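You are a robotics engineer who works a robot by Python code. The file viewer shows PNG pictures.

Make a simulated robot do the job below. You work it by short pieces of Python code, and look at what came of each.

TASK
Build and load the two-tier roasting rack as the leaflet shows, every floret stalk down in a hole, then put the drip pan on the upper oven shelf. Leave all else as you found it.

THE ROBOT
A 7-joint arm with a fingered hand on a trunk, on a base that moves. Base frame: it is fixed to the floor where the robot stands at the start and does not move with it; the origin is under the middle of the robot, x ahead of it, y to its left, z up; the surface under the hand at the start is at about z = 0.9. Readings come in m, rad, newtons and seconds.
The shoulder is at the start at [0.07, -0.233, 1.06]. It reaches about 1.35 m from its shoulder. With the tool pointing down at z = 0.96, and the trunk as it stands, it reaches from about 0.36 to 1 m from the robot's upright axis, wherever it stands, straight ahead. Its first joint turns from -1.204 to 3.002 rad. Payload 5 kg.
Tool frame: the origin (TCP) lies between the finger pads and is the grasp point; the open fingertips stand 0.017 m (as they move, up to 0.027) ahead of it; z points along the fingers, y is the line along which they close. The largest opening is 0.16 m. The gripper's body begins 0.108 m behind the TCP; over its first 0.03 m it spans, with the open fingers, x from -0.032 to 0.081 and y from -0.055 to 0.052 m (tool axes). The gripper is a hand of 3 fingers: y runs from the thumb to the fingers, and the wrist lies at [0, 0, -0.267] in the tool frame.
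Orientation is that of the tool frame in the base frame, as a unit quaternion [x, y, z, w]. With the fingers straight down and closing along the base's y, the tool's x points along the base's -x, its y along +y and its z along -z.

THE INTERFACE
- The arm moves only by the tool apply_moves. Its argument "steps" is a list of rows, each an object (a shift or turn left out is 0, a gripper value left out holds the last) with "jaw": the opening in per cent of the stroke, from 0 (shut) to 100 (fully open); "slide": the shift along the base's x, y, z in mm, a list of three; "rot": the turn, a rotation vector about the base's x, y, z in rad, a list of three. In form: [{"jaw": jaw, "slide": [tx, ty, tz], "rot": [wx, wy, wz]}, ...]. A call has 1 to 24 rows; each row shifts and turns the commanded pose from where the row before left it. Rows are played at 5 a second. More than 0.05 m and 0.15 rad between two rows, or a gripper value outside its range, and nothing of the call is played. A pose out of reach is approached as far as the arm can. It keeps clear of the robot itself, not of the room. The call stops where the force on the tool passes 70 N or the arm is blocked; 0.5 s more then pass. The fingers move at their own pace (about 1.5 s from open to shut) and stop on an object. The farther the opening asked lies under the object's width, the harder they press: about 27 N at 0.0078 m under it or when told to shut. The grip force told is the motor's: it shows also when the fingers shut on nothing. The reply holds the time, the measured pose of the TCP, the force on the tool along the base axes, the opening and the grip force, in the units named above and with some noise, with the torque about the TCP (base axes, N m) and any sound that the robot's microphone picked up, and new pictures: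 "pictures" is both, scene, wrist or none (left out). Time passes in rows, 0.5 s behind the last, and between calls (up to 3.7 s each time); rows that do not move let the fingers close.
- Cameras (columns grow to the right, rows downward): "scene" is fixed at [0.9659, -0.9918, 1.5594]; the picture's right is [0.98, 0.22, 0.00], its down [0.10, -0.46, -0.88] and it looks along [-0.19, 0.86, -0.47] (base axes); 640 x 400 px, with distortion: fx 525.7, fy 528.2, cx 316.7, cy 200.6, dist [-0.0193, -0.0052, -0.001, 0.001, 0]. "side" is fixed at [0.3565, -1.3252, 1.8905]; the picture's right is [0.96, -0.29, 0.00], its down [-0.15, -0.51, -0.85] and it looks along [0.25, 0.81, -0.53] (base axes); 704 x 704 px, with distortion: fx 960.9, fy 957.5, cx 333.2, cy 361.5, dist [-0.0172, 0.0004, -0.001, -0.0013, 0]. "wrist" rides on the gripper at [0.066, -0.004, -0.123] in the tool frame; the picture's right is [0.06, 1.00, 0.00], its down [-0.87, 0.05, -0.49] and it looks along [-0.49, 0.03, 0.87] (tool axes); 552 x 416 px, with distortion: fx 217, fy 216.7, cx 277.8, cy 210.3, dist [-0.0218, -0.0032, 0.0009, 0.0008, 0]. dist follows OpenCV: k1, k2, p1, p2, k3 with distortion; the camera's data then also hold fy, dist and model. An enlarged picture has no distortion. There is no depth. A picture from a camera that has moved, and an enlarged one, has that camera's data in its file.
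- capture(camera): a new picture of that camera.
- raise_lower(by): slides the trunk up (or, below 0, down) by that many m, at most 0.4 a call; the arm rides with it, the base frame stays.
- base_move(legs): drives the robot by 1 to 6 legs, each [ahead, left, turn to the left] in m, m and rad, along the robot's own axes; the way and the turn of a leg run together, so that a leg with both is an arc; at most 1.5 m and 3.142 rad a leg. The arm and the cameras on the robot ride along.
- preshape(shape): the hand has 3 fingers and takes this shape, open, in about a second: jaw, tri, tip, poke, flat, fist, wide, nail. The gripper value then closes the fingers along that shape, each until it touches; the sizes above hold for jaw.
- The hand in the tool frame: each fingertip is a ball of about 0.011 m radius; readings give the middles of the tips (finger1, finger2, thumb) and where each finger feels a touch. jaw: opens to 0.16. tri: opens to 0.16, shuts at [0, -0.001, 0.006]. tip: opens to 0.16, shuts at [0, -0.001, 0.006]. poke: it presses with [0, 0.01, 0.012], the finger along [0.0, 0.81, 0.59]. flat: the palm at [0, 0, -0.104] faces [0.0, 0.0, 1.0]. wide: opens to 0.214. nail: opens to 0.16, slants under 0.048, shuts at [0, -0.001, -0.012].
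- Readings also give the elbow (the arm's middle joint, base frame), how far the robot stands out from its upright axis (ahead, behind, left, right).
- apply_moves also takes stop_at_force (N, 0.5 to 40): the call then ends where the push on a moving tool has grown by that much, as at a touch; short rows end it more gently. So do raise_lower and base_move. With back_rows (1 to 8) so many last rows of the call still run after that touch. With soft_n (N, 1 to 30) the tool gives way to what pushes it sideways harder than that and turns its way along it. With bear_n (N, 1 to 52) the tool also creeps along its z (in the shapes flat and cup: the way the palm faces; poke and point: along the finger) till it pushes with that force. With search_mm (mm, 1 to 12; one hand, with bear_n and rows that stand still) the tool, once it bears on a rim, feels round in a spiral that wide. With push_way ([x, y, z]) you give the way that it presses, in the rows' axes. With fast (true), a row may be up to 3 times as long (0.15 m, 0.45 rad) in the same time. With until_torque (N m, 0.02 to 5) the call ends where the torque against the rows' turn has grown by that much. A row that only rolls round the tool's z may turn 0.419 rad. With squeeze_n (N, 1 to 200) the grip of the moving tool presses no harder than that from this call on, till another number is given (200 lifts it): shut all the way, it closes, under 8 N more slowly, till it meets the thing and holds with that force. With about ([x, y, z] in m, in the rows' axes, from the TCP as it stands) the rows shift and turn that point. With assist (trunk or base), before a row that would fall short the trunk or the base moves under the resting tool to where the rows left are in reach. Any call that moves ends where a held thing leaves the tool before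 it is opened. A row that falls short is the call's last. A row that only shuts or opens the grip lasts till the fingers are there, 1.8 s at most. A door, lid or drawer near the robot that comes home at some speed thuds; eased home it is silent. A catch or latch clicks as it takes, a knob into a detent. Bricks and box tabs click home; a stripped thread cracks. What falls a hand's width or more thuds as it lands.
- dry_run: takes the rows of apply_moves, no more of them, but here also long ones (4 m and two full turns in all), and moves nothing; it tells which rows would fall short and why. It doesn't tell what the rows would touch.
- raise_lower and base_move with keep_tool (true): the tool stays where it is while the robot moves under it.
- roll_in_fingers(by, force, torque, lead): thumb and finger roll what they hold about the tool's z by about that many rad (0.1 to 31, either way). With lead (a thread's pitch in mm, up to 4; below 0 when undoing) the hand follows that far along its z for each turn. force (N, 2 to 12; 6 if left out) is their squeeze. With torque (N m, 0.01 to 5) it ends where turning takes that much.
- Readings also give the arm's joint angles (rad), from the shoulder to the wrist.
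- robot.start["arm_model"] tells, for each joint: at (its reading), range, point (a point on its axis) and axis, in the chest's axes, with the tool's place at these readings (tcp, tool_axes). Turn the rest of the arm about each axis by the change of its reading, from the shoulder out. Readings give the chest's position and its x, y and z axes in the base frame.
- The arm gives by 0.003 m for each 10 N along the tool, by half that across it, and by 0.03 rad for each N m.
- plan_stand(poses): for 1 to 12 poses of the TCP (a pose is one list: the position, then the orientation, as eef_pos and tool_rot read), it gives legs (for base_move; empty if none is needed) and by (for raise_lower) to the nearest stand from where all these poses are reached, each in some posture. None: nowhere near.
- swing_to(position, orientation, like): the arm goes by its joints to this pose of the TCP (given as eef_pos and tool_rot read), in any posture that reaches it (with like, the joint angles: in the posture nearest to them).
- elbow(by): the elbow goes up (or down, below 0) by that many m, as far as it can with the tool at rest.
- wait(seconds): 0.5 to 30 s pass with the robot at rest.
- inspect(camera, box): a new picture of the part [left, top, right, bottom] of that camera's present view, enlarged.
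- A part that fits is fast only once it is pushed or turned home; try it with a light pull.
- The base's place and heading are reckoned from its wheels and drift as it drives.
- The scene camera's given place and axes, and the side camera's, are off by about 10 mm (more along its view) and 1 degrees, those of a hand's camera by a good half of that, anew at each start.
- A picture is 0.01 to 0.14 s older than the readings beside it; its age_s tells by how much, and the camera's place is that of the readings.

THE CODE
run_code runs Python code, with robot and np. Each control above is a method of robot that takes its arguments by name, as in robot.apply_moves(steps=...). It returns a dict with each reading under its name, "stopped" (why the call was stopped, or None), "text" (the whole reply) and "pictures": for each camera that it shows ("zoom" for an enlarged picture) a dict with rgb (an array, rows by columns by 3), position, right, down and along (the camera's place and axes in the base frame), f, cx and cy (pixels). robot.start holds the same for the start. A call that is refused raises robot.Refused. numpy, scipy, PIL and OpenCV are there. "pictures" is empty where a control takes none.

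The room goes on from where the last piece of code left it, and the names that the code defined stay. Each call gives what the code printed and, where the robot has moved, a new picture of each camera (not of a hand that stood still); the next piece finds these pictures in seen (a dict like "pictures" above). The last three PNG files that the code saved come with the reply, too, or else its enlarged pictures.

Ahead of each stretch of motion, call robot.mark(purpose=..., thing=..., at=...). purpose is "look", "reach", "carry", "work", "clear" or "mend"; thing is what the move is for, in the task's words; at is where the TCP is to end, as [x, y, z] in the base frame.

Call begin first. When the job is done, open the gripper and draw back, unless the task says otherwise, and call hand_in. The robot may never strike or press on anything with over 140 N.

Request:
begin()

```text
The code runs in /workdir/runs/start0.
time_s: 0.0
eef_pos: [0.5519, 0.3061, 1.0914]
tool_rot: [0.0, 1.0, 0.0, 0.001]
wrist_force: [0.0, -0.7, 0.0]
moment: [0.02, 0.01, 0.0]
opening: 0.1601
grip_force: 0.1
shape: jaw
fingertips: [[0.0149, 0.0901, 0.0065], [-0.0146, 0.0905, 0.0072], [-0.0003, -0.0927, 0.0056]]
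joint angles: [2.325, -0.122, -1.6, 1.534, -1.461, 0.749, 1.688]
elbow: [0.4751, -0.1243, 1.438]
trunk travel left (down, up): [-0.45, 0.49]
robot x, y, heading: [0.0044, 0.0016, -0.002]
stands out: [0.61, 0.28, 0.408, 0.311]
chest position: [0.0037, -0.0007, 1.0589]
chest axes: [[1.0, 0.0, -0.0038], [0.0, 1.0, 0.0004], [0.0038, -0.0004, 1.0]]
at 0 s; pictures: scene, wrist, side
```

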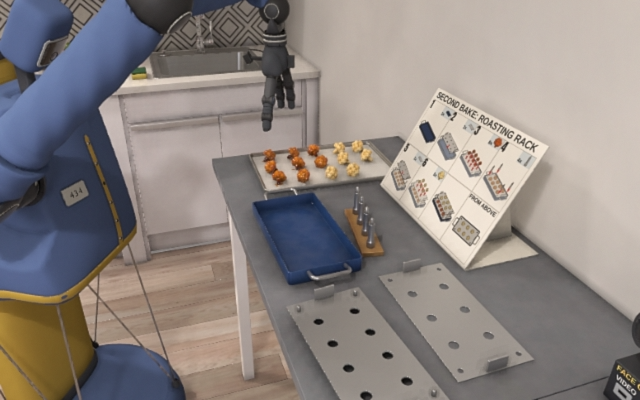

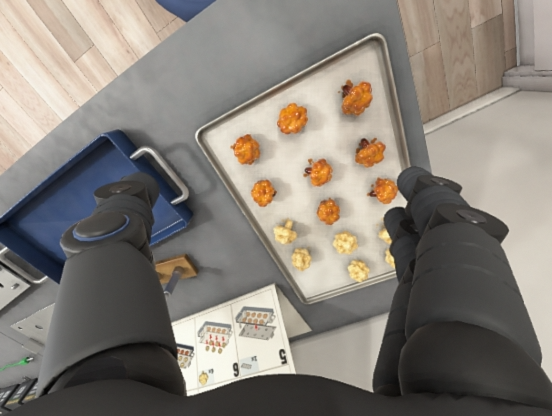

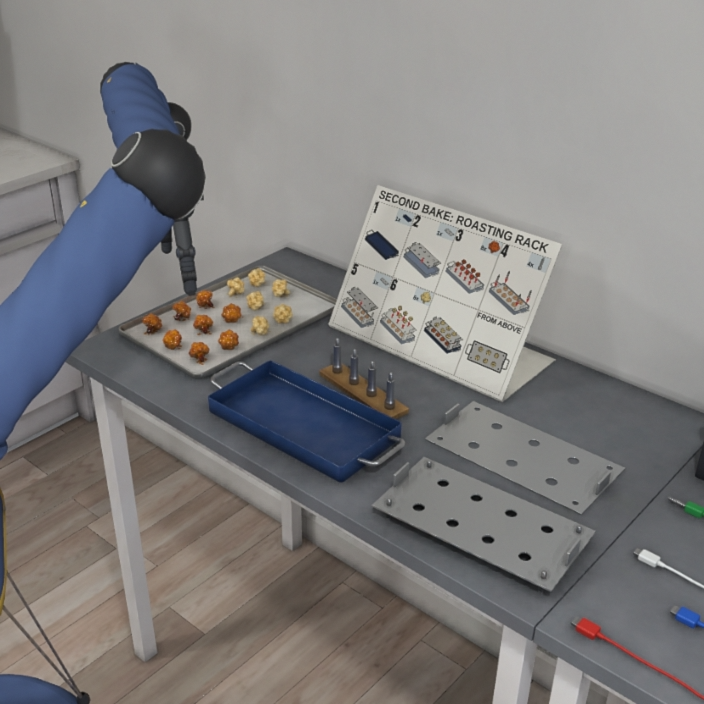

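```python
from PIL import Image
print(robot.start.keys())
print(robot.start['arm_model'])
def save(p,name):
    Image.fromarray(p['rgb']).save(name)
r=robot.inspect(camera='side',box=[320,175,570,405])
print(r['text'])
z=r['pictures']['zoom']; print({k:v for k,v in z.items() if k!='rgb'}, z['rgb'].shape)
save(z,'a.png')
r=robot.inspect(camera='scene',box=[370,80,560,280])
save(r['pictures']['zoom'],'b.png')
```

```text
dict_keys(['stopped', 'text', 'time_s', 'eef_pos', 'tool_rot', 'wrist_force', 'moment', 'opening', 'grip_force', 'shape', 'fingertips', 'joint angles', 'elbow', 'trunk travel left (down, up)', 'robot x, y, heading', 'stands out', 'chest position', 'chest axes', 'pictures', 'arm_model'])
{'at': [2.3246, -0.12252, -1.60099, 1.53449, -1.46049, 0.7484, 1.68791], 'range': [[-1.15192, 2.96706], [-0.40143, 2.56563], [-2.56563, 2.56563], [0.03491, 2.51327], [-1.46608, 1.46608], [-2.00713, 2.00713], [-3.00197, 3.00197]], 'point': [[0.0659, -0.1449, 0.0008], [0.0659, -0.2328, 0.0009], [0.1874, -0.2122, 0.1158], [0.4683, -0.1266, 0.3799], [0.4778, 0.299, 0.3712], [0.542, 0.3065, 0.3026], [0.5424, 0.3065, 0.2476]], 'axis': [[0.0, -1.0, 0.0004], [0.6872, -0.0003, -0.7265], [0.721, 0.1225, 0.682], [-0.6896, 0.0303, 0.7236], [0.723, 0.0864, 0.6854], [-0.1174, 0.9931, -0.0013], [0.0069, -0.0005, -1.0]], 'slides': [False, False, False, False, False, False, False], 'tcp': [0.5438, 0.3064, 0.0358], 'tool_axes': [[-1.0, -0.0005, -0.0069], [-0.0005, 1.0, -0.0005], [0.0069, -0.0005, -1.0]]}
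2.81 times; it has an f, cx and cy of its own
{'position': array([ 0.3565, -1.3252,  1.8905]), 'right': array([ 0.9574, -0.2888,  0.    ]), 'down': array([-0.1524, -0.5053, -0.8494]), 'along': array([ 0.2453,  0.8132, -0.5278]), 'f': 2699.8, 'cx': 36.9, 'cy': 553.7, 'age_s': 0.101} (704, 704, 3)
at 0 s; pictures: a.png, b.png
```

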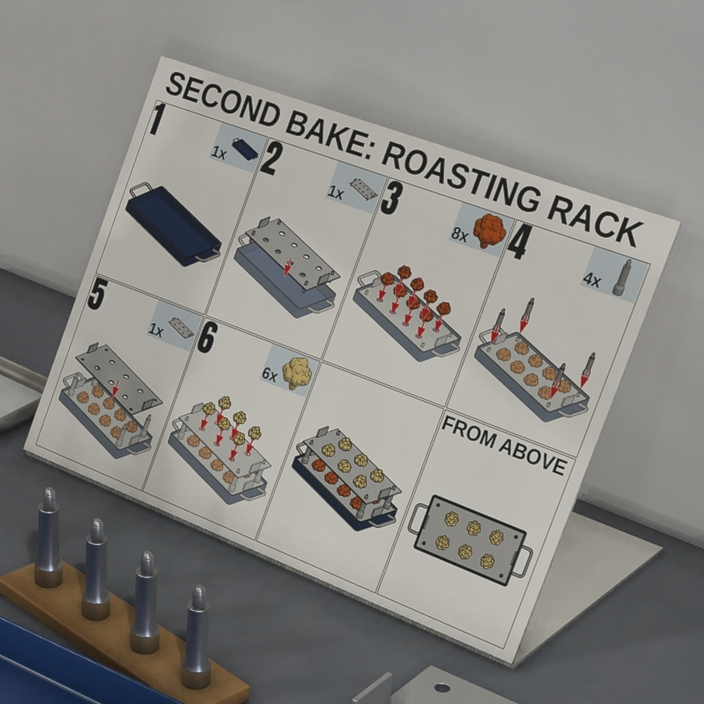

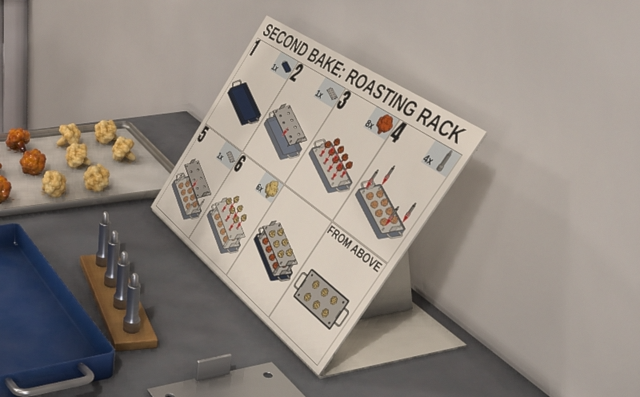

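```python
def zoom(cam,box,name=None):
    r=robot.inspect(camera=cam,box=[int(b) for b in box]); z=r['pictures']['zoom']
    if name: save(z,name)
    return z
zoom('side',[360,200,470,310],'a.png')
zoom('side',[440,220,560,340],'b.png')
zoom('side',[330,255,450,375],'c.png')
```

```text
at 0 s; pictures: a.png, b.png, c.png
```

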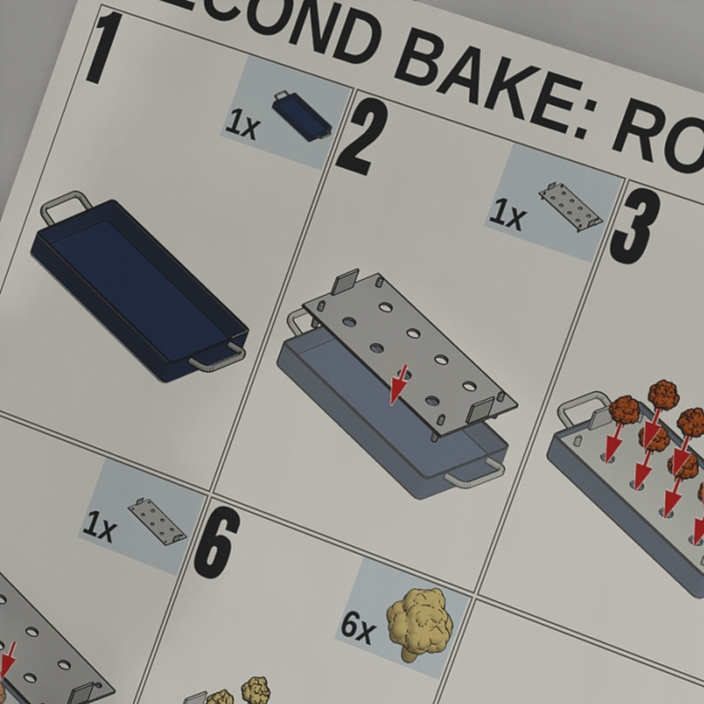

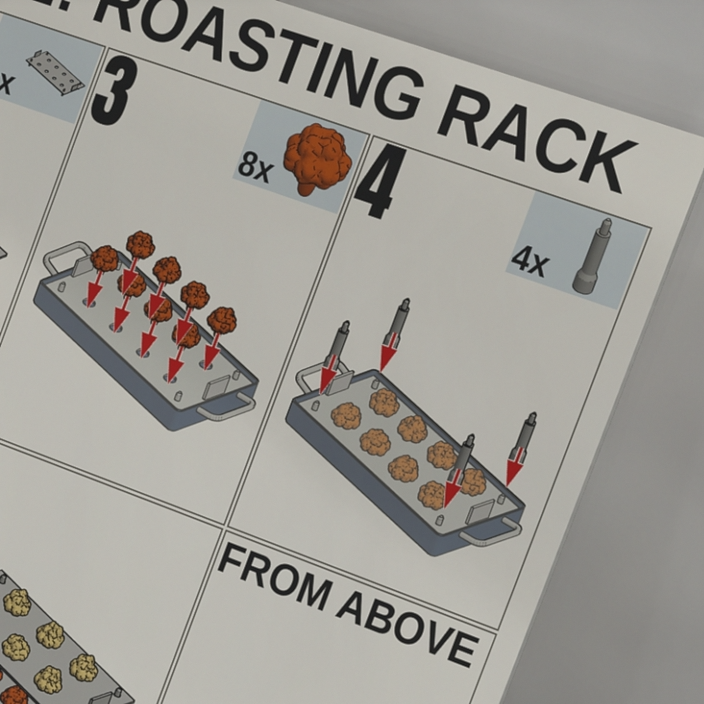

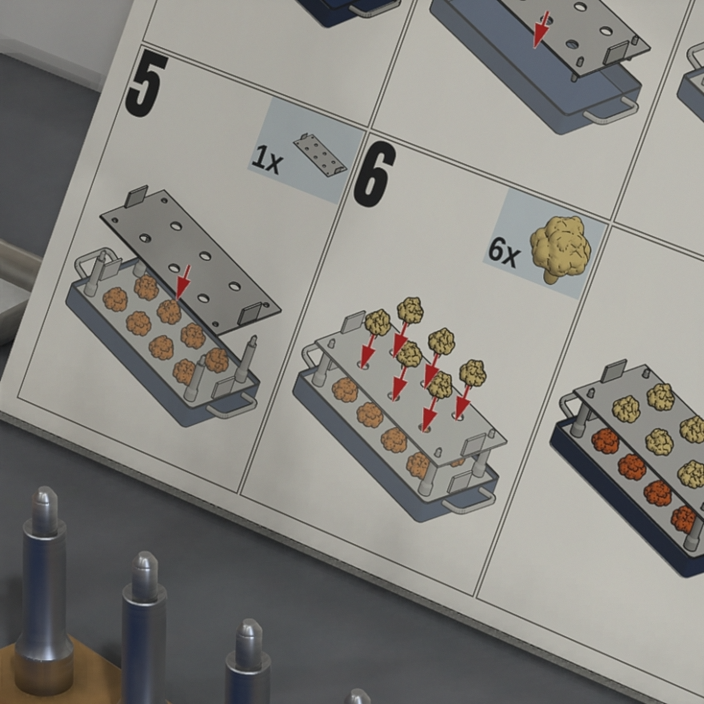

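```python
zoom('side',[365,380,635,650],'a.png')
zoom('side',[195,300,425,530],'b.png')
zoom('side',[110,220,340,450],'c.png')
```

```text
at 0 s; pictures: a.png, b.png, c.png
```

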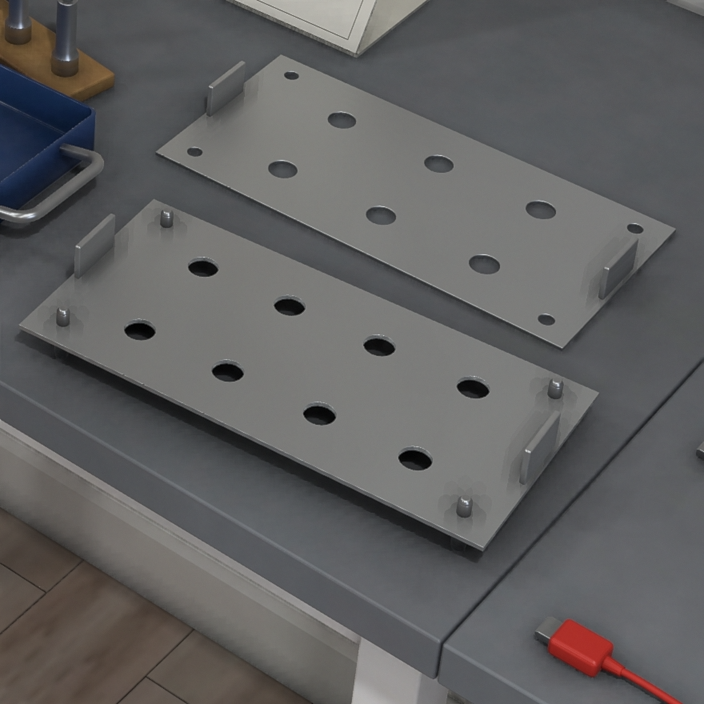

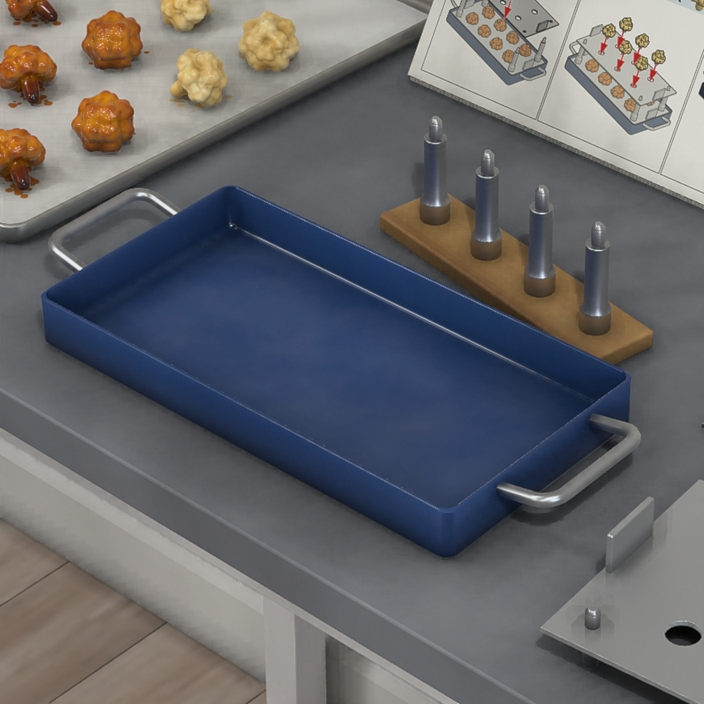

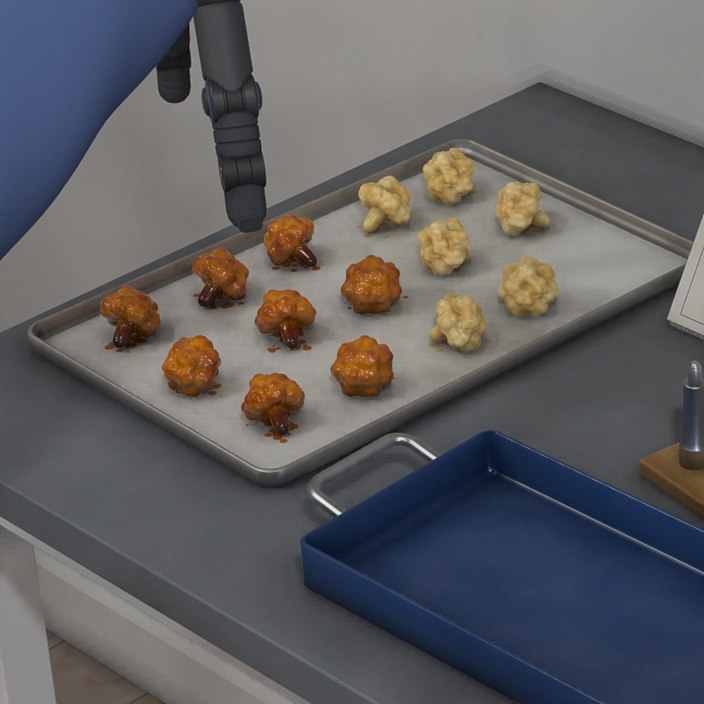

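```python
print({k:(v if k!='rgb' else v.shape) for k,v in robot.start['pictures']['wrist'].items()})
print({k:(v if k!='rgb' else v.shape) for k,v in robot.start['pictures']['scene'].items()})
print({k:(v if k!='rgb' else v.shape) for k,v in robot.start['pictures']['side'].items()})
zoom('scene',[0,0,320,200],'a.png')
zoom('scene',[400,240,640,400],'b.png')
zoom('wrist',[176,10,452,320],'c.png')
```

```text
{'position': array([0.4869, 0.3015, 1.2139]), 'right': array([-6.360e-02,  9.979e-01, -4.000e-04]), 'down': array([0.8696, 0.0557, 0.4907]), 'along': array([ 0.4897,  0.0309, -0.8713]), 'f': 217.0, 'cx': 277.8, 'cy': 210.3, 'fy': 216.7, 'dist': array([-0.0218, -0.0032,  0.0009,  0.0008,  0.    ]), 'model': 'radial', 'age_s': 0.032, 'rgb': (416, 552, 3)}
{'position': array([ 0.9659, -0.9918,  1.5594]), 'right': array([0.9756, 0.2194, 0.    ]), 'down': array([ 0.1028, -0.4571, -0.8835]), 'along': array([-0.1938,  0.8619, -0.4685]), 'f': 525.7, 'cx': 316.7, 'cy': 200.6, 'fy': 528.2, 'dist': array([-0.0193, -0.0052, -0.001 ,  0.001 ,  0.    ]), 'model': 'radial', 'age_s': 0.08, 'rgb': (400, 640, 3)}
{'position': array([ 0.3565, -1.3252,  1.8905]), 'right': array([ 0.9574, -0.2888,  0.    ]), 'down': array([-0.1524, -0.5053, -0.8494]), 'along': array([ 0.2453,  0.8132, -0.5278]), 'f': 960.9, 'cx': 333.2, 'cy': 361.5, 'fy': 957.5, 'dist': array([-0.0172,  0.0004, -0.001 , -0.0013,  0.    ]), 'model': 'radial', 'age_s': 0.101, 'rgb': (704, 704, 3)}
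at 0 s; pictures: a.png, b.png, c.png
```

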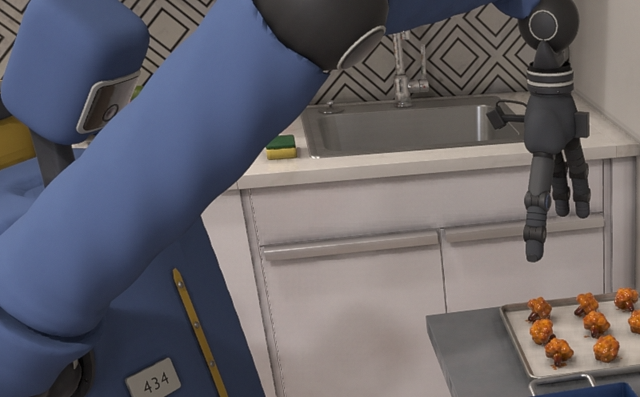

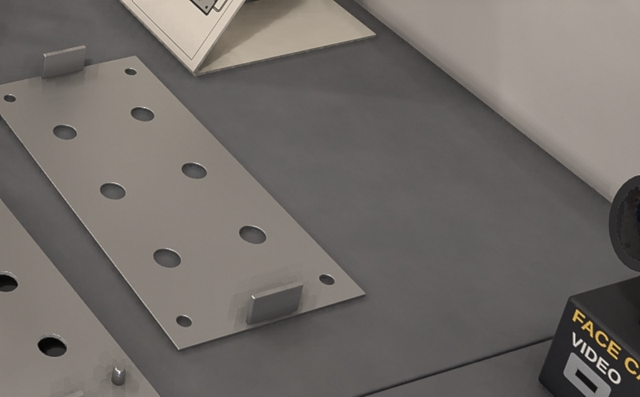

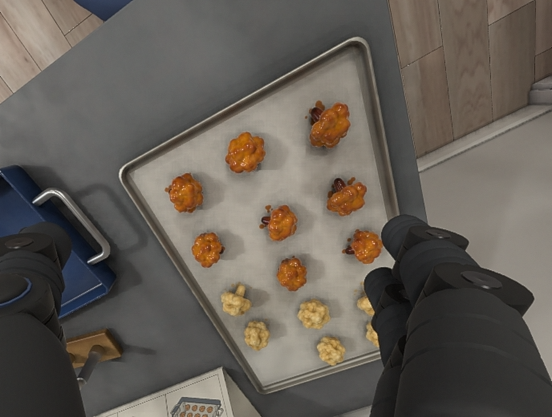

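```python
import cv2, pickle
from scipy.spatial.transform import Rotation as Rot
from scipy.optimize import least_squares
np.set_printoptions(precision=4,suppress=True,linewidth=150)
def camR(p): 
    R=np.array([p['right'],p['down'],p['along']],float).T
    u,s,vt=np.linalg.svd(R); return u@vt
def Kof(p): return np.array([[p['f'],0,p['cx']],[0,p.get('fy',p['f']),p['cy']],[0,0,1.]])
def ray(p,uv):
    d=p.get('dist',None)
    n=cv2.undistortPoints(np.array([[uv]],float),Kof(p),None if d is None else np.array(d,float))[0,0]
    v=camR(p)@np.array([n[0],n[1],1.]); return np.array(p['position'],float),v/np.linalg.norm(v)
def onz(p,uv,z):
    o,v=ray(p,uv); return o+v*(z-o[2])/v[2]
def proj(p,X):
    X=np.atleast_2d(np.array(X,float)); c=(X-np.array(p['position']))@camR(p)
    d=p.get('dist',None)
    uv,_=cv2.projectPoints(c,np.zeros(3),np.zeros(3),Kof(p),np.zeros(5) if d is None else np.array(d,float))
    return uv[:,0,:]
def tri(obs):
    A=np.zeros((3,3));b=np.zeros(3);rs=[ray(p,uv) for p,uv in obs]
    for o,v in rs:
        M=np.eye(3)-np.outer(v,v);A+=M;b+=M@o
    X=np.linalg.solve(A,b)
    return X,[float(np.linalg.norm((np.eye(3)-np.outer(v,v))@(X-o))) for o,v in rs]
S0=robot.start['pictures']
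Z={}
Z['side_pl']=zoom('side',[365,380,635,650])
Z['side_pan']=zoom('side',[195,300,425,530])
Z['side_fl']=zoom('side',[110,220,340,450])
Z['sc_pl']=zoom('scene',[280,245,540,400],'a.png')
Z['sc_pan']=zoom('scene',[225,175,400,290],'b.png')
Z['sc_fl']=zoom('scene',[240,120,400,220],'c.png')
for k in Z: print(k,Z[k]['rgb'].shape,Z[k]['f'],Z[k]['cx'],Z[k]['cy'])
```

```text
side_pl (704, 704, 3) 2482.5 -81.1 -48.0
side_pan (704, 704, 3) 2927.4 422.5 188.0
side_fl (704, 704, 3) 2928.5 681.7 432.8
sc_pl (397, 640, 3) 1286.5 90.2 -100.5
sc_pan (397, 640, 3) 1819.2 334.6 88.1
sc_fl (397, 640, 3) 2095.2 306.9 319.7
at 0 s; pictures: a.png, b.png, c.png
```

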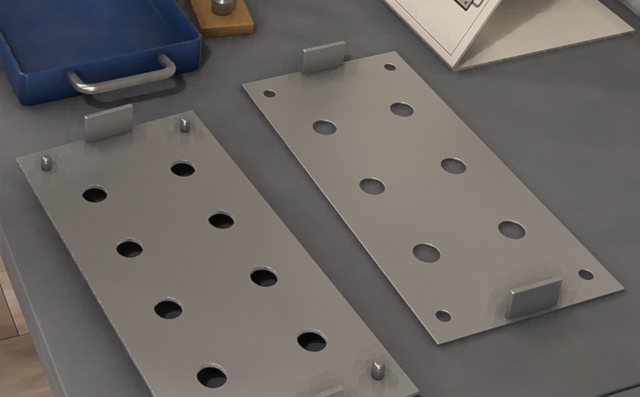

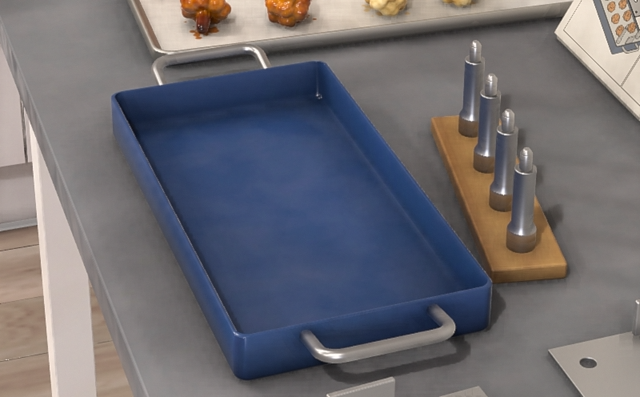

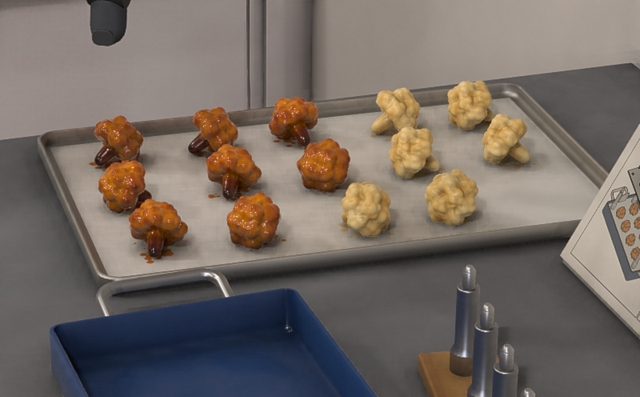

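```python
Z['w0']=zoom('wrist',[176,10,452,320])
C={}
def add(n,*o): C[n]=[(Z[o[i]],o[i+1]) for i in range(0,len(o),2)]; CN[n]=[o[i] for i in range(0,len(o),2)]
CN={}
for n,a,b in [('U_c1',(156,153),(242,84)),('U_c2',(282,55),(395,51)),('U_c3',(676,230),(624,289)),('U_c4',(562,347),(438,344)),
 ('U_s1',(195,152),(269,94)),('U_s2',(291,75),(390,67)),('U_s3',(635,228),(586,274)),('U_s4',(546,319),(442,316)),
 ('U_h1',(283,169),(324,127)),('U_h2',(342,120),(401,109)),('U_h3',(381,215),(372,186)),('U_h4',(438,163),(453,166)),('U_h5',(484,264),(426,253)),('U_h6',(541,209),(511,230)),
 ('L_c1',(19,328),(16,158)),('L_c2',(154,199),(192,111)),('L_c3',(599,394),(419,392)),
 ('L_h1',(140,330),(94,194)),('L_h2',(203,267),(183,169)),('L_h3',(228,371),(129,249)),('L_h4',(289,305),(221,220)),('L_h5',(319,414),(168,309)),('L_h6',(379,346),(264,277)),('L_h7',(415,459),(212,376)),('L_h8',(473,388),(312,340)),
 ('L_p1',(63,309),(46,157)),('L_p2',(167,211),(185,119)),('L_p3',(556,381),(378,363)),
 ('L_t1a',(77,246),(85,116)),('L_t1b',(113,215),(132,104)),('U_t1a',(208,90),(303,49)),('U_t1b',(244,62),(344,41)),('U_t2a',(604,268),(511,290)),('U_t2b',(635,237),(561,278))]:
    add(n,'side_pl',a,'sc_pl',b)
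for n,a,b in [('P_c1',(43,295),(112,95)),('P_c2',(231,185),(322,61)),('P_c3',(630,374),(492,280)),('P_c4',(450,511),(238,336)),
 ('post1',(435,117),(475,41)),('post2',(488,150),(491,73)),('post3',(542,186),(508,109)),('post4',(598,222),(526,148)),('P_b4',(447,556),(243,379))]:
    add(n,'side_pan',a,'sc_pan',b)
for n,a,b,c in [('o1',(130,311),(119,137),(330,124)),('o2',(192,364),(122,185),(245,152)),('o3',(273,398),(158,223),(185,193)),
 ('o4',(221,273),(215,128),(346,196)),('o5',(285,313),(234,168),(281,222)),('o6',(363,366),(253,220),(207,249)),
 ('o7',(289,239),(294,117),(365,246)),('o8',(371,285),(323,165),(291,273)),('y3',(459,322),(366,209),(235,302)),('y2',(444,246),(411,151),(313,314)),('y6',(528,286),(451,197),(256,335)),('y5',(519,207),(504,139),(331,350))]:
    add(n,'side_fl',a,'sc_fl',b,'w0',c)
for n in C:
    X,e=tri(C[n][:2]); s=''
    if len(C[n])>2: X3,e3=tri(C[n]); s=f'{X3} {np.array(e3)*1000}'
    print(n,X,np.round(np.array(e)*1000,1),s)
```

```text
U_c1 [ 0.8952 -0.0878  0.9022] [2.3 2.3] 
U_c2 [ 1.0223 -0.0074  0.9027] [1.2 1.2] 
U_c3 [ 1.1822 -0.264   0.9018] [0. 0.] 
U_c4 [ 1.0553 -0.3447  0.903 ] [0.3 0.3] 
U_s1 [ 0.9193 -0.0974  0.9036] [1.4 1.4] 
U_s2 [ 1.0186 -0.0314  0.9018] [0.9 0.9] 
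U_s3 [ 1.1581 -0.2549  0.902 ] [0. 0.] 
U_s4 [ 1.0582 -0.3199  0.904 ] [0.3 0.3] 
U_h1 [ 0.9675 -0.1324  0.9039] [1.2 1.2] 
U_h2 [ 1.0285 -0.0932  0.9036] [0.9 0.9] 
U_h3 [ 1.008  -0.1959  0.9032] [0.8 0.8] 
U_h4 [ 1.0694 -0.1551  0.9017] [0.2 0.2] 
U_h5 [ 1.0481 -0.2598  0.9027] [0.5 0.5] 
U_h6 [ 1.109  -0.2215  0.9033] [0.1 0.1] 
L_c1 [ 0.7414 -0.2536  0.9251] [3.6 3.6] 
L_c2 [ 0.8629 -0.1635  0.9253] [1.5 1.5] 
L_c3 [ 1.0406 -0.4076  0.9241] [0.7 0.7] 
L_h1 [ 0.8082 -0.2798  0.9265] [2.1 2.1] 
L_h2 [ 0.867  -0.2349  0.9248] [1.5 1.5] 
L_h3 [ 0.844  -0.3284  0.9258] [1.5 1.5] 
L_h4 [ 0.9024 -0.2841  0.9252] [1.2 1.2] 
L_h5 [ 0.8796 -0.3763  0.925 ] [1.4 1.4] 
L_h6 [ 0.9381 -0.3328  0.9245] [1.3 1.3] 
L_h7 [ 0.9155 -0.4248  0.9247] [1.5 1.5] 
L_h8 [ 0.9738 -0.3816  0.9246] [1.3 1.3] 
L_p1 [ 0.7668 -0.2594  0.9367] [2.4 2.4] 
L_p2 [ 0.8609 -0.1893  0.9359] [1.9 1.9] 
L_p3 [ 1.0146 -0.4014  0.9357] [0.9 0.9] 
L_t1a [ 0.7884 -0.2229  0.9512] [2.4 2.4] 
L_t1b [ 0.8203 -0.1996  0.9504] [2.6 2.6] 
U_t1a [ 0.9428 -0.0596  0.9258] [3. 3.] 
U_t1b [ 0.9767 -0.0416  0.9287] [1.7 1.7] 
U_t2a [ 1.1004 -0.3092  0.9259] [0.7 0.7] 
U_t2b [ 1.1344 -0.2883  0.9252] [0.2 0.2] 
P_c1 [0.5548 0.1    0.9374] [3.4 3.4] 
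P_c2 [0.6895 0.1899 0.9354] [3.2 3.2] 
P_c3 [ 0.8564 -0.0717  0.9353] [2.9 2.9] 
P_c4 [ 0.7217 -0.1636  0.9373] [2.6 2.6] 
post1 [0.8098 0.1504 0.9853] [2.4 2.4] 
post2 [0.8282 0.1021 0.9864] [2.4 2.4] 
post3 [0.8464 0.0552 0.9856] [2.4 2.4] 
post4 [0.8645 0.0085 0.9851] [1.9 1.9] 
P_b4 [ 0.7222 -0.1572  0.902 ] [2.5 2.5] 
o1 [0.4978 0.4253 0.9256] [4.7 4.7] [0.4969 0.3964 0.9383] [ 2.9235 11.9561  9.2437]
o2 [0.5265 0.341  0.926 ] [3.8 3.8] [0.5243 0.3237 0.9338] [1.8365 9.3258 8.437 ]
o3 [0.5698 0.2858 0.9249] [4.1 4.1] [0.5668 0.2681 0.9328] [ 1.7151 10.1865  9.4663]
o4 [0.5648 0.4602 0.9253] [4.3 4.3] [0.5615 0.4312 0.9358] [ 0.935  13.3084 12.8575]
o5 [0.5971 0.3945 0.9234] [3.7 3.7] [0.5933 0.3707 0.9321] [ 0.5127 11.9391 12.148 ]
o6 [0.633  0.3095 0.9236] [3.4 3.4] [0.6292 0.2922 0.9299] [ 0.4694 10.0622 10.4676]
o7 [0.6189 0.4983 0.924 ] [4.4 4.4] [0.6152 0.4706 0.9323] [ 1.7919 13.0117 13.195 ]
o8 [0.6604 0.4165 0.9228] [3.5 3.5] [0.6561 0.3941 0.9295] [ 1.7423 11.5168 12.5837]
y3 [0.7066 0.3506 0.9216] [3. 3.] [0.7023 0.3305 0.9277] [ 1.809  10.3209 11.3899]
y2 [0.7204 0.4553 0.9237] [3.4 3.4] [0.716  0.4349 0.9282] [ 2.5655 11.0739 12.8686]
y6 [0.7629 0.3848 0.9217] [2.8 2.8] [0.7581 0.3647 0.9265] [ 3.0264 10.5176 12.6904]
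y5 [0.7856 0.5001 0.9217] [2.8 2.8] [0.7808 0.4771 0.9261] [ 4.2428 11.0283 13.922 ]
at 0 s; pictures: 019_zoom.png
```

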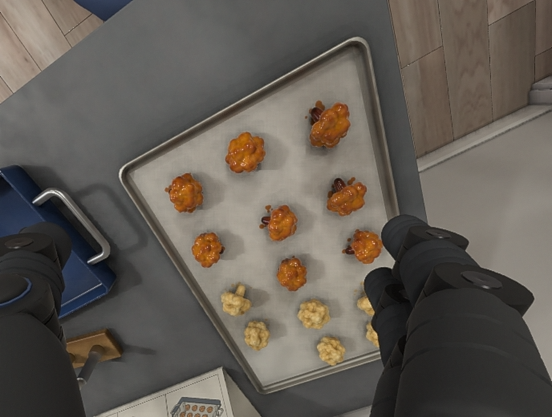

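```python
Z['side_h0']=zoom('side',[125,185,243,303],'a.png')
Z['sc_h0']=zoom('scene',[200,45,360,145],'b.png')
Z['w0full']=S0['wrist']
Z['w0L']=zoom('wrist',[0,100,260,400],'c.png')
for i in range(4):
    r=robot.capture(camera='wrist')
    print(r.keys() if i==0 else '', r.get('eef_pos'), r.get('tool_rot'), r['pictures']['wrist']['position'], r['pictures']['wrist']['along'])
print(r['text'])
```

```text
dict_keys(['stopped', 'text', 'taken', 'pictures']) None None [0.4869 0.3015 1.2139] [ 0.4897  0.0309 -0.8713]
 None None [0.4869 0.3015 1.2139] [ 0.4897  0.0309 -0.8713]
 None None [0.4869 0.3015 1.2139] [ 0.4897  0.0309 -0.8713]
 None None [0.4869 0.3015 1.2139] [ 0.4897  0.0309 -0.8713]
taken
at 0 s; pictures: a.png, b.png, c.png
```

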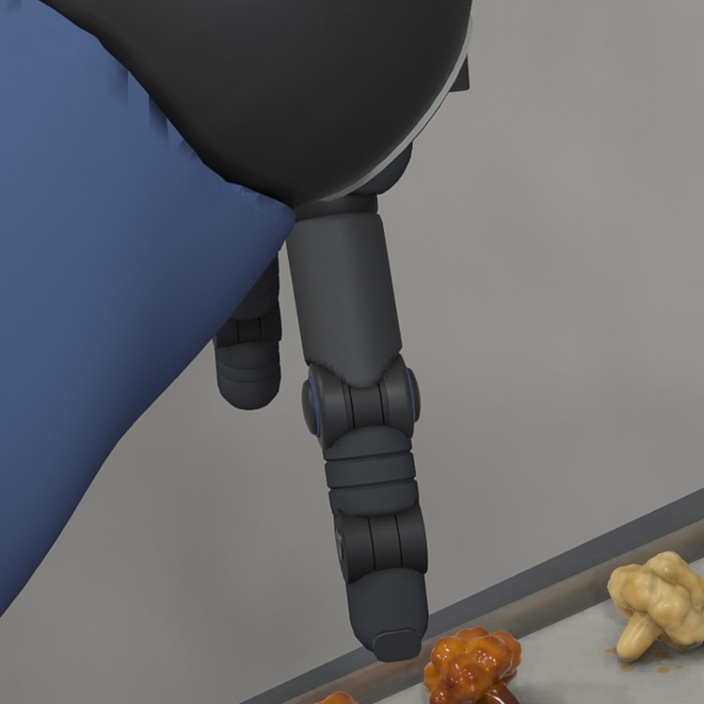

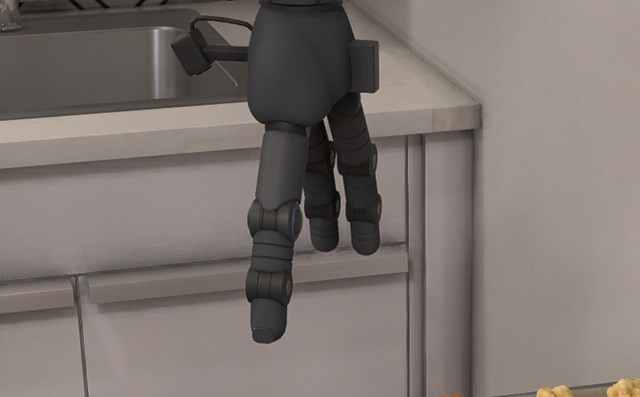

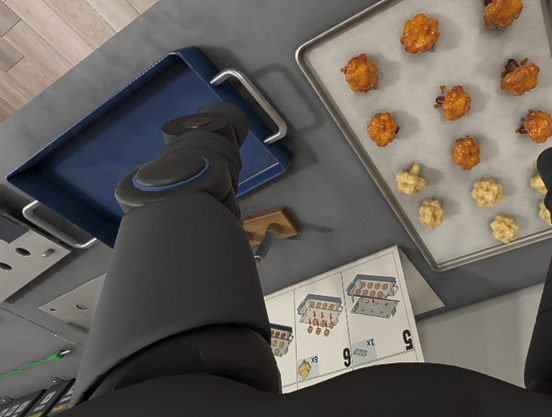

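```python
AM=robot.start['arm_model']
Q0=np.array(AM['at']);QR=np.array(AM['range']);PT=np.array(AM['point']);AX=np.array(AM['axis']);AX/=np.linalg.norm(AX,axis=1)[:,None]
T0=np.array(AM['tcp']);R0=np.array(AM['tool_axes']).T
def fk(q,chest=None,pts=False):
    R=np.eye(3);t=np.zeros(3);P=[]
    for i in range(7):
        P.append(R@PT[i]+t)
        Ri=Rot.from_rotvec(AX[i]*(q[i]-Q0[i])).as_matrix()
        t=R@(PT[i]-Ri@PT[i])+t;R=R@Ri
    cp=np.array([0.0037,-0.0007,1.0589]) if chest is None else np.array(chest)
    if pts: return R@T0+t+cp,R@R0,np.array(P)+cp
    return R@T0+t+cp,R@R0
def ik(p,R,q0,chest=None,w=0.02,marg=0.03):
    def f(q):
        a,B=fk(q,chest); return np.r_[(a-p)*10,Rot.from_matrix(B@R.T).as_rotvec()*3,w*(q-q0)]
    lo,hi=QR[:,0]+marg,QR[:,1]-marg
    s=least_squares(f,np.clip(q0,lo+1e-6,hi-1e-6),bounds=(lo,hi))
    a,B=fk(s.x,chest); return s.x,np.linalg.norm(a-p),np.linalg.norm(Rot.from_matrix(B@R.T).as_rotvec())
def Rz(a): return Rot.from_euler('z',a,degrees=True).as_matrix()
def Ry(a): return Rot.from_euler('y',a,degrees=True).as_matrix()
def Rx(a): return Rot.from_euler('x',a,degrees=True).as_matrix()
RD=np.diag([-1.,1,-1])
def Rtool(yaw,pitch=0,roll=0): return Rz(yaw)@RD@Ry(pitch)@Rx(roll)
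ST={'r':robot.start}
def pose(r=None):
    r=r or ST['r']; return np.array(r['eef_pos']),Rot.from_quat(r['tool_rot']).as_matrix()
CMD={'p':pose()[0],'R':pose()[1]}
from scipy.spatial.transform import Slerp
from scipy.interpolate import PchipInterpolator
def mkrows(way,jaw=None,step=0.04,rstep=0.12,start=None,ease=True,nmin=1,blend=0.03):
    # way: list of (p,R) ; jaw: final value or list per waypoint ; corners are rounded
    p0,Ra=start or (CMD['p'],CMD['R'])
    Ps=[np.array(p0)]+[np.array(w[0],float) for w in way];Rs=[Ra]+[w[1] for w in way]
    seg=[max(np.linalg.norm(Ps[i+1]-Ps[i])/step,np.linalg.norm(Rot.from_matrix(Rs[i+1]@Rs[i].T).as_rotvec())/rstep,1e-3) for i in range(len(way))]
    s=np.r_[0,np.cumsum(seg)];L=s[-1]
    n=max(nmin,int(np.ceil(L+(1 if ease else 0))))
    if ease and n>=3:
        w=np.ones(n);w[0]=w[-1]=0.5; ss=np.r_[0,np.cumsum(w)]/w.sum()*L
    else: ss=np.linspace(0,L,n+1)
    ss=np.clip(ss,0,L)
    P=np.array([np.interp(ss,s,np.array(Ps)[:,k]) for k in range(3)]).T
    RR=Slerp(s,Rot.from_matrix(Rs))(ss)
    rows=[]
    for i in range(n):
        row={'slide':[float(x) for x in (P[i+1]-P[i])*1000],'rot':[float(x) for x in (RR[i+1]*RR[i].inv()).as_rotvec()]}
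        if jaw is not None: row['jaw']=float(jaw)
        rows.append(row)
    return rows
rows=mkrows([([0.804,-0.211,1.05],Rtool(36)),([0.804,-0.211,0.945],Rtool(36))])
print(len(rows)); print(robot.dry_run(steps=rows)['text'])
rows=mkrows([([0.96,-0.05,1.05],Rtool(32)),([0.96,-0.05,0.92],Rtool(32))])
print(len(rows)); print(robot.dry_run(steps=rows)['text'])
q=np.array(robot.start['joint angles'])
for p,y in [([0.804,-0.211,0.945],36),([0.63,0.133,0.945],32),([0.96,-0.05,0.92],32),([0.63,0.133,1.02],32)]:
    print(p,ik(np.array(p),Rtool(y),q))
```

```text
19
every row is in reach
fingertips at the last pose, as now bent (base frame): [[0.739, -0.148, 0.939], [0.763, -0.13, 0.939], [0.858, -0.286, 0.94]]
18
every row is in reach
fingertips at the last pose, as now bent (base frame): [[0.899, 0.018, 0.914], [0.925, 0.034, 0.914], [1.009, -0.129, 0.915]]
[0.804, -0.211, 0.945] (array([ 2.2418,  0.5317, -2.1436,  1.6482, -1.3354,  0.5526,  0.3864]), np.float64(1.2984122076708485e-05), np.float64(6.245441248229459e-05))
[0.63, 0.133, 0.945] (array([ 2.1723,  0.1629, -1.7911,  1.8346, -1.2943,  0.5453,  1.1232]), np.float64(5.693826466862567e-06), np.float64(2.918143974376499e-05))
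[0.96, -0.05, 0.92] (array([ 2.1526,  0.058 , -2.4171,  1.1179, -1.0894,  0.8634,  0.4593]), np.float64(2.3482491776764927e-05), np.float64(0.00011710907266574588))
[0.63, 0.133, 1.02] (array([ 2.2578,  0.1615, -1.7626,  1.7709, -1.3541,  0.6524,  1.0566]), np.float64(5.704436508784912e-06), np.float64(2.8950701191299938e-05))
at 0 s; pictures: scene, wrist, side
```

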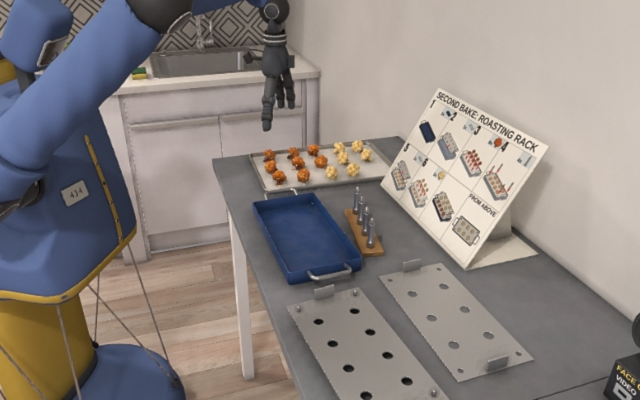

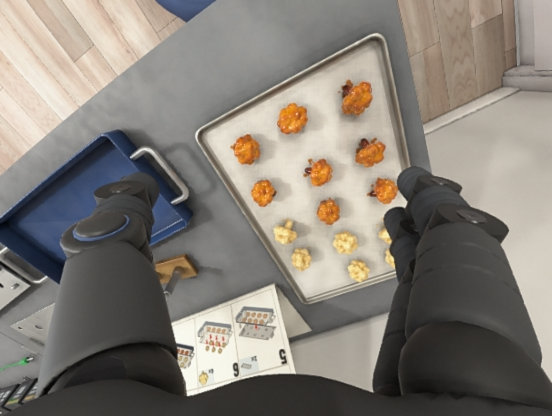

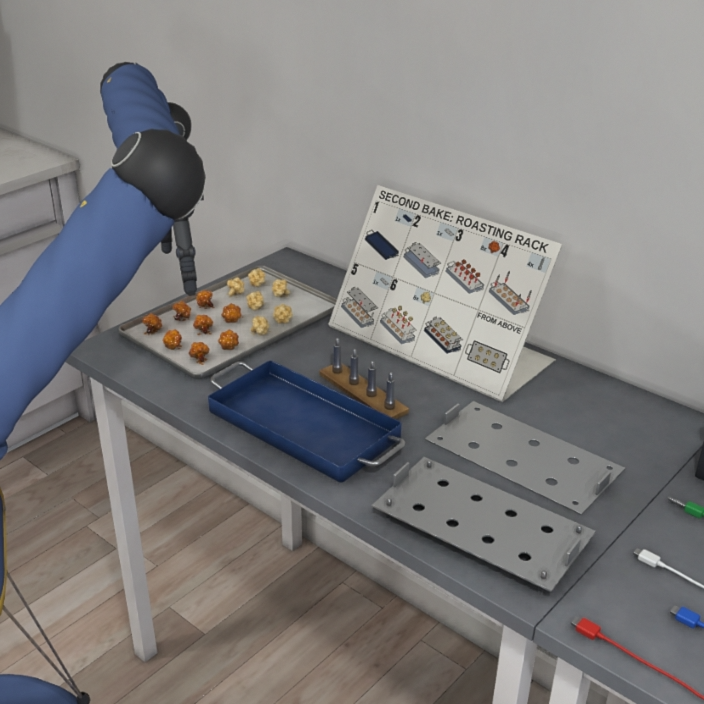

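```python
def wz(box,name=None):
    z=zoom('wrist',box,name); z['tool']=pose(); return z
for k in ['w0','w0L','w0full']: Z[k]['tool']=pose()
Z['w0a']=wz([222,70,402,206],'a.png')
Z['w0b']=wz([240,170,420,306],'b.png')
Z['w0c']=wz([60,115,240,251],'c.png')
print(Z['w0a']['f'],Z['w0a']['cx'],Z['w0a']['cy'])
```

```text
650.9 171.1 430.0
at 0 s; pictures: a.png, b.png, c.png
```

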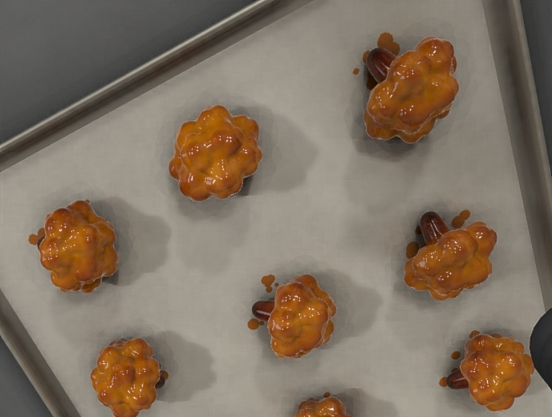

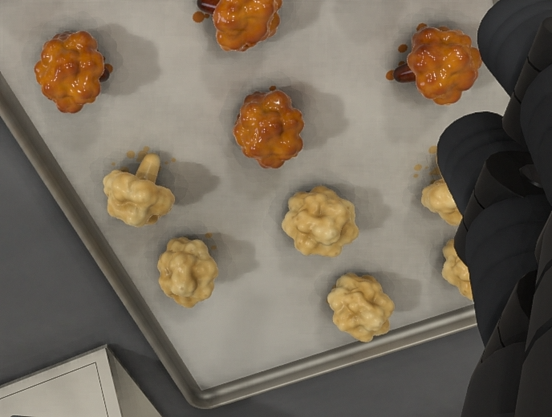

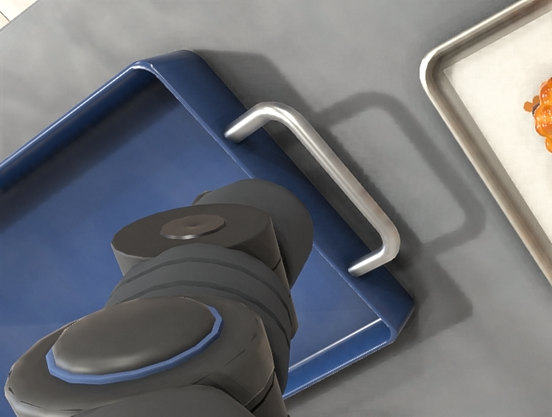

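```python
LOG=[]
def upd(r):
    ST['r']=r; LOG.append({k:v for k,v in r.items() if k!='pictures'}); return r
def brief(r):
    p,R=pose(r); e=Rot.from_matrix(R@CMD['R'].T).as_rotvec()
    print('t',r['time_s'],'p',p,'err mm',np.round((p-CMD['p'])*1000,1),'rot',np.round(np.degrees(e),2),'F',r['wrist_force'],'M',r['moment'],'open',r['opening'],'grip',r['grip_force'],'stop',r['stopped'])
    ex=[l for l in r['text'].split('\n') if l.split(':')[0] not in ('time_s','eef_pos','tool_rot','wrist_force','moment','opening','grip_force','shape','fingertips','elbow','trunk travel left (down, up)','robot x, y, heading','stands out','chest position','chest axes')]
    print('   ',' | '.join(ex))
def play(rows,quiet=False,**kw):
    for i in range(0,len(rows),24):
        ch=rows[i:i+24]
        r=upd(robot.apply_moves(steps=ch,**kw))
        for row in ch:
            CMD['p']=CMD['p']+np.array(row.get('slide',[0,0,0]))/1000
            CMD['R']=Rot.from_rotvec(row.get('rot',[0,0,0])).as_matrix()@CMD['R']
        if not quiet: brief(r)
        if r['stopped']:
            CMD['p'],CMD['R']=pose(r); break
    return r
def go(way,jaw=None,step=0.04,rstep=0.12,nmin=1,ease=True,**kw):
    return play(mkrows(way,jaw,step,rstep,nmin=nmin,ease=ease),**kw)
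robot.mark(purpose='reach',thing='tab of the lower rack plate',at=[0.804,-0.211,0.945])
r=go([([0.68,0.02,1.09],Rtool(22))])
print(r['text'])
```

```text
t 2.9 p [0.6806 0.0172 1.0903] err mm [ 0.6 -2.8  0.3] rot [-0.   -0.   -0.21] F [0.3, 0.4, -0.5] M [0.0, 0.03, -0.01] open 0.1602 grip 0.1 stop None
    joint angles: [2.52, 0.246, -2.077, 1.749, -1.189, 0.855, 1.049] | joints allow a turn about the tool's z of: [1.92, -4.363]
time_s: 2.9
eef_pos: [0.6806, 0.0172, 1.0903]
tool_rot: [-0.189, 0.982, 0.0, 0.0]
wrist_force: [0.3, 0.4, -0.5]
moment: [0.0, 0.03, -0.01]
opening: 0.1602
grip_force: 0.1
shape: jaw
fingertips: [[0.0156, 0.0899, 0.0061], [-0.0156, 0.0897, 0.0057], [-0.0003, -0.0927, 0.0056]]
joint angles: [2.52, 0.246, -2.077, 1.749, -1.189, 0.855, 1.049]
elbow: [0.4095, -0.3387, 1.4942]
joints allow a turn about the tool's z of: [1.92, -4.363]
trunk travel left (down, up): [-0.45, 0.49]
robot x, y, heading: [0.0044, 0.0016, -0.002]
stands out: [0.739, 0.28, 0.28, 0.426]
chest position: [0.0037, -0.0018, 1.0585]
chest axes: [[1.0, -0.0001, -0.0039], [0.0001, 1.0, 0.0022], [0.0039, -0.0022, 1.0]]
at 3 s; pictures: scene, wrist, side
```

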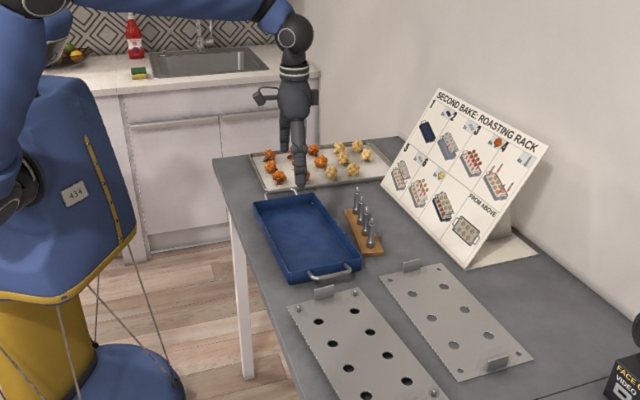

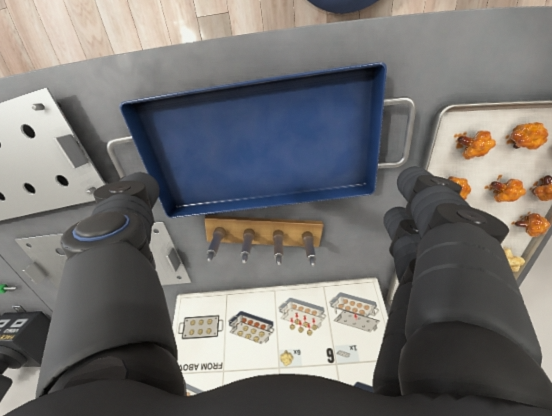

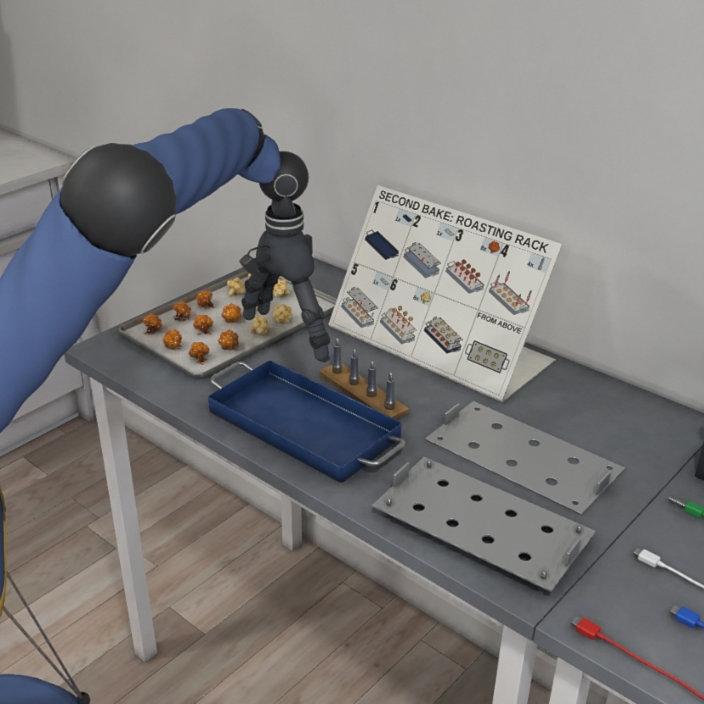

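```python
Z['w1full']=seen['wrist'];Z['w1full']['tool']=pose()
Z['w1a']=wz([100,45,430,294],'a.png')
Z['w1b']=wz([0,75,200,226],'b.png')
Z['w1c']=wz([185,190,345,310],'c.png')
Z['w1d']=wz([392,90,552,250])
Z['side_h1']=zoom('side',[230,250,350,370])
Z['sc_h1']=zoom('scene',[230,100,390,200])
for k in ['side_h1','sc_h1']: Z[k]['r']=ST['r']
for k in ['side_h0','sc_h0']: Z[k]['r']=robot.start
p,R=pose(); w=Z['w1a']; print((w['position']-p)@R, R.T@camR(w)); p,R=pose(robot.start); w=Z['w0a']; print((w['position']-p)@R, R.T@camR(w))
```

```text
[ 0.0659 -0.0055 -0.123 ] [[ 0.0632 -0.8698 -0.4893]
 [ 0.998   0.056   0.0294]
 [ 0.0019 -0.4902  0.8716]]
[ 0.0648 -0.0046 -0.1226] [[ 0.0636 -0.8705 -0.488 ]
 [ 0.998   0.0557  0.0309]
 [ 0.0003 -0.4889  0.8723]]
at 3 s; pictures: a.png, b.png, c.png
```

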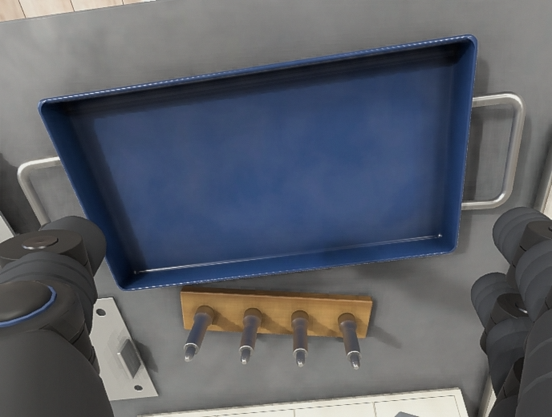

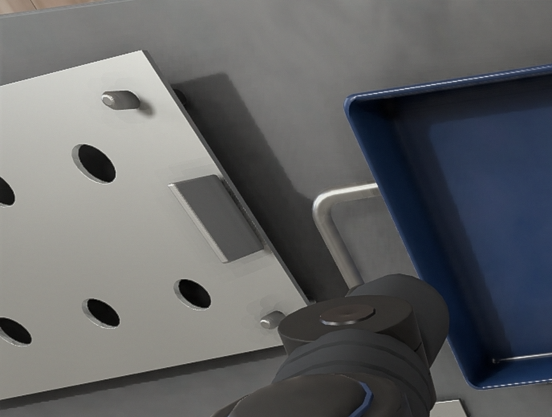

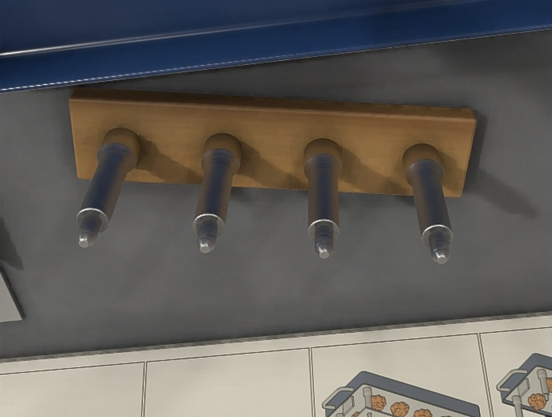

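```python
save(Z['w1d'],'a.png');save(Z['side_h1'],'b.png');save(Z['sc_h1'],'c.png')
def tipsw(r):
    p,R=pose(r); return p+np.array(r['fingertips'])@R.T
for k in ['side_h0','sc_h0','side_h1','sc_h1']: print(k,proj(Z[k],tipsw(Z[k]['r'])))
```

```text
side_h0 [[247.7917 401.8582]
 [337.519  391.9618]
 [387.278  642.6157]]
sc_h0 [[308.0992 255.8512]
 [347.8411 259.3952]
 [249.7205 343.8539]]
side_h1 [[107.8295 399.2257]
 [195.4017 366.1838]
 [533.3785 635.4521]]
sc_h1 [[198.7253 208.8914]
 [251.784  205.1192]
 [264.4616 343.464 ]]
at 3 s; pictures: a.png, b.png, c.png
```

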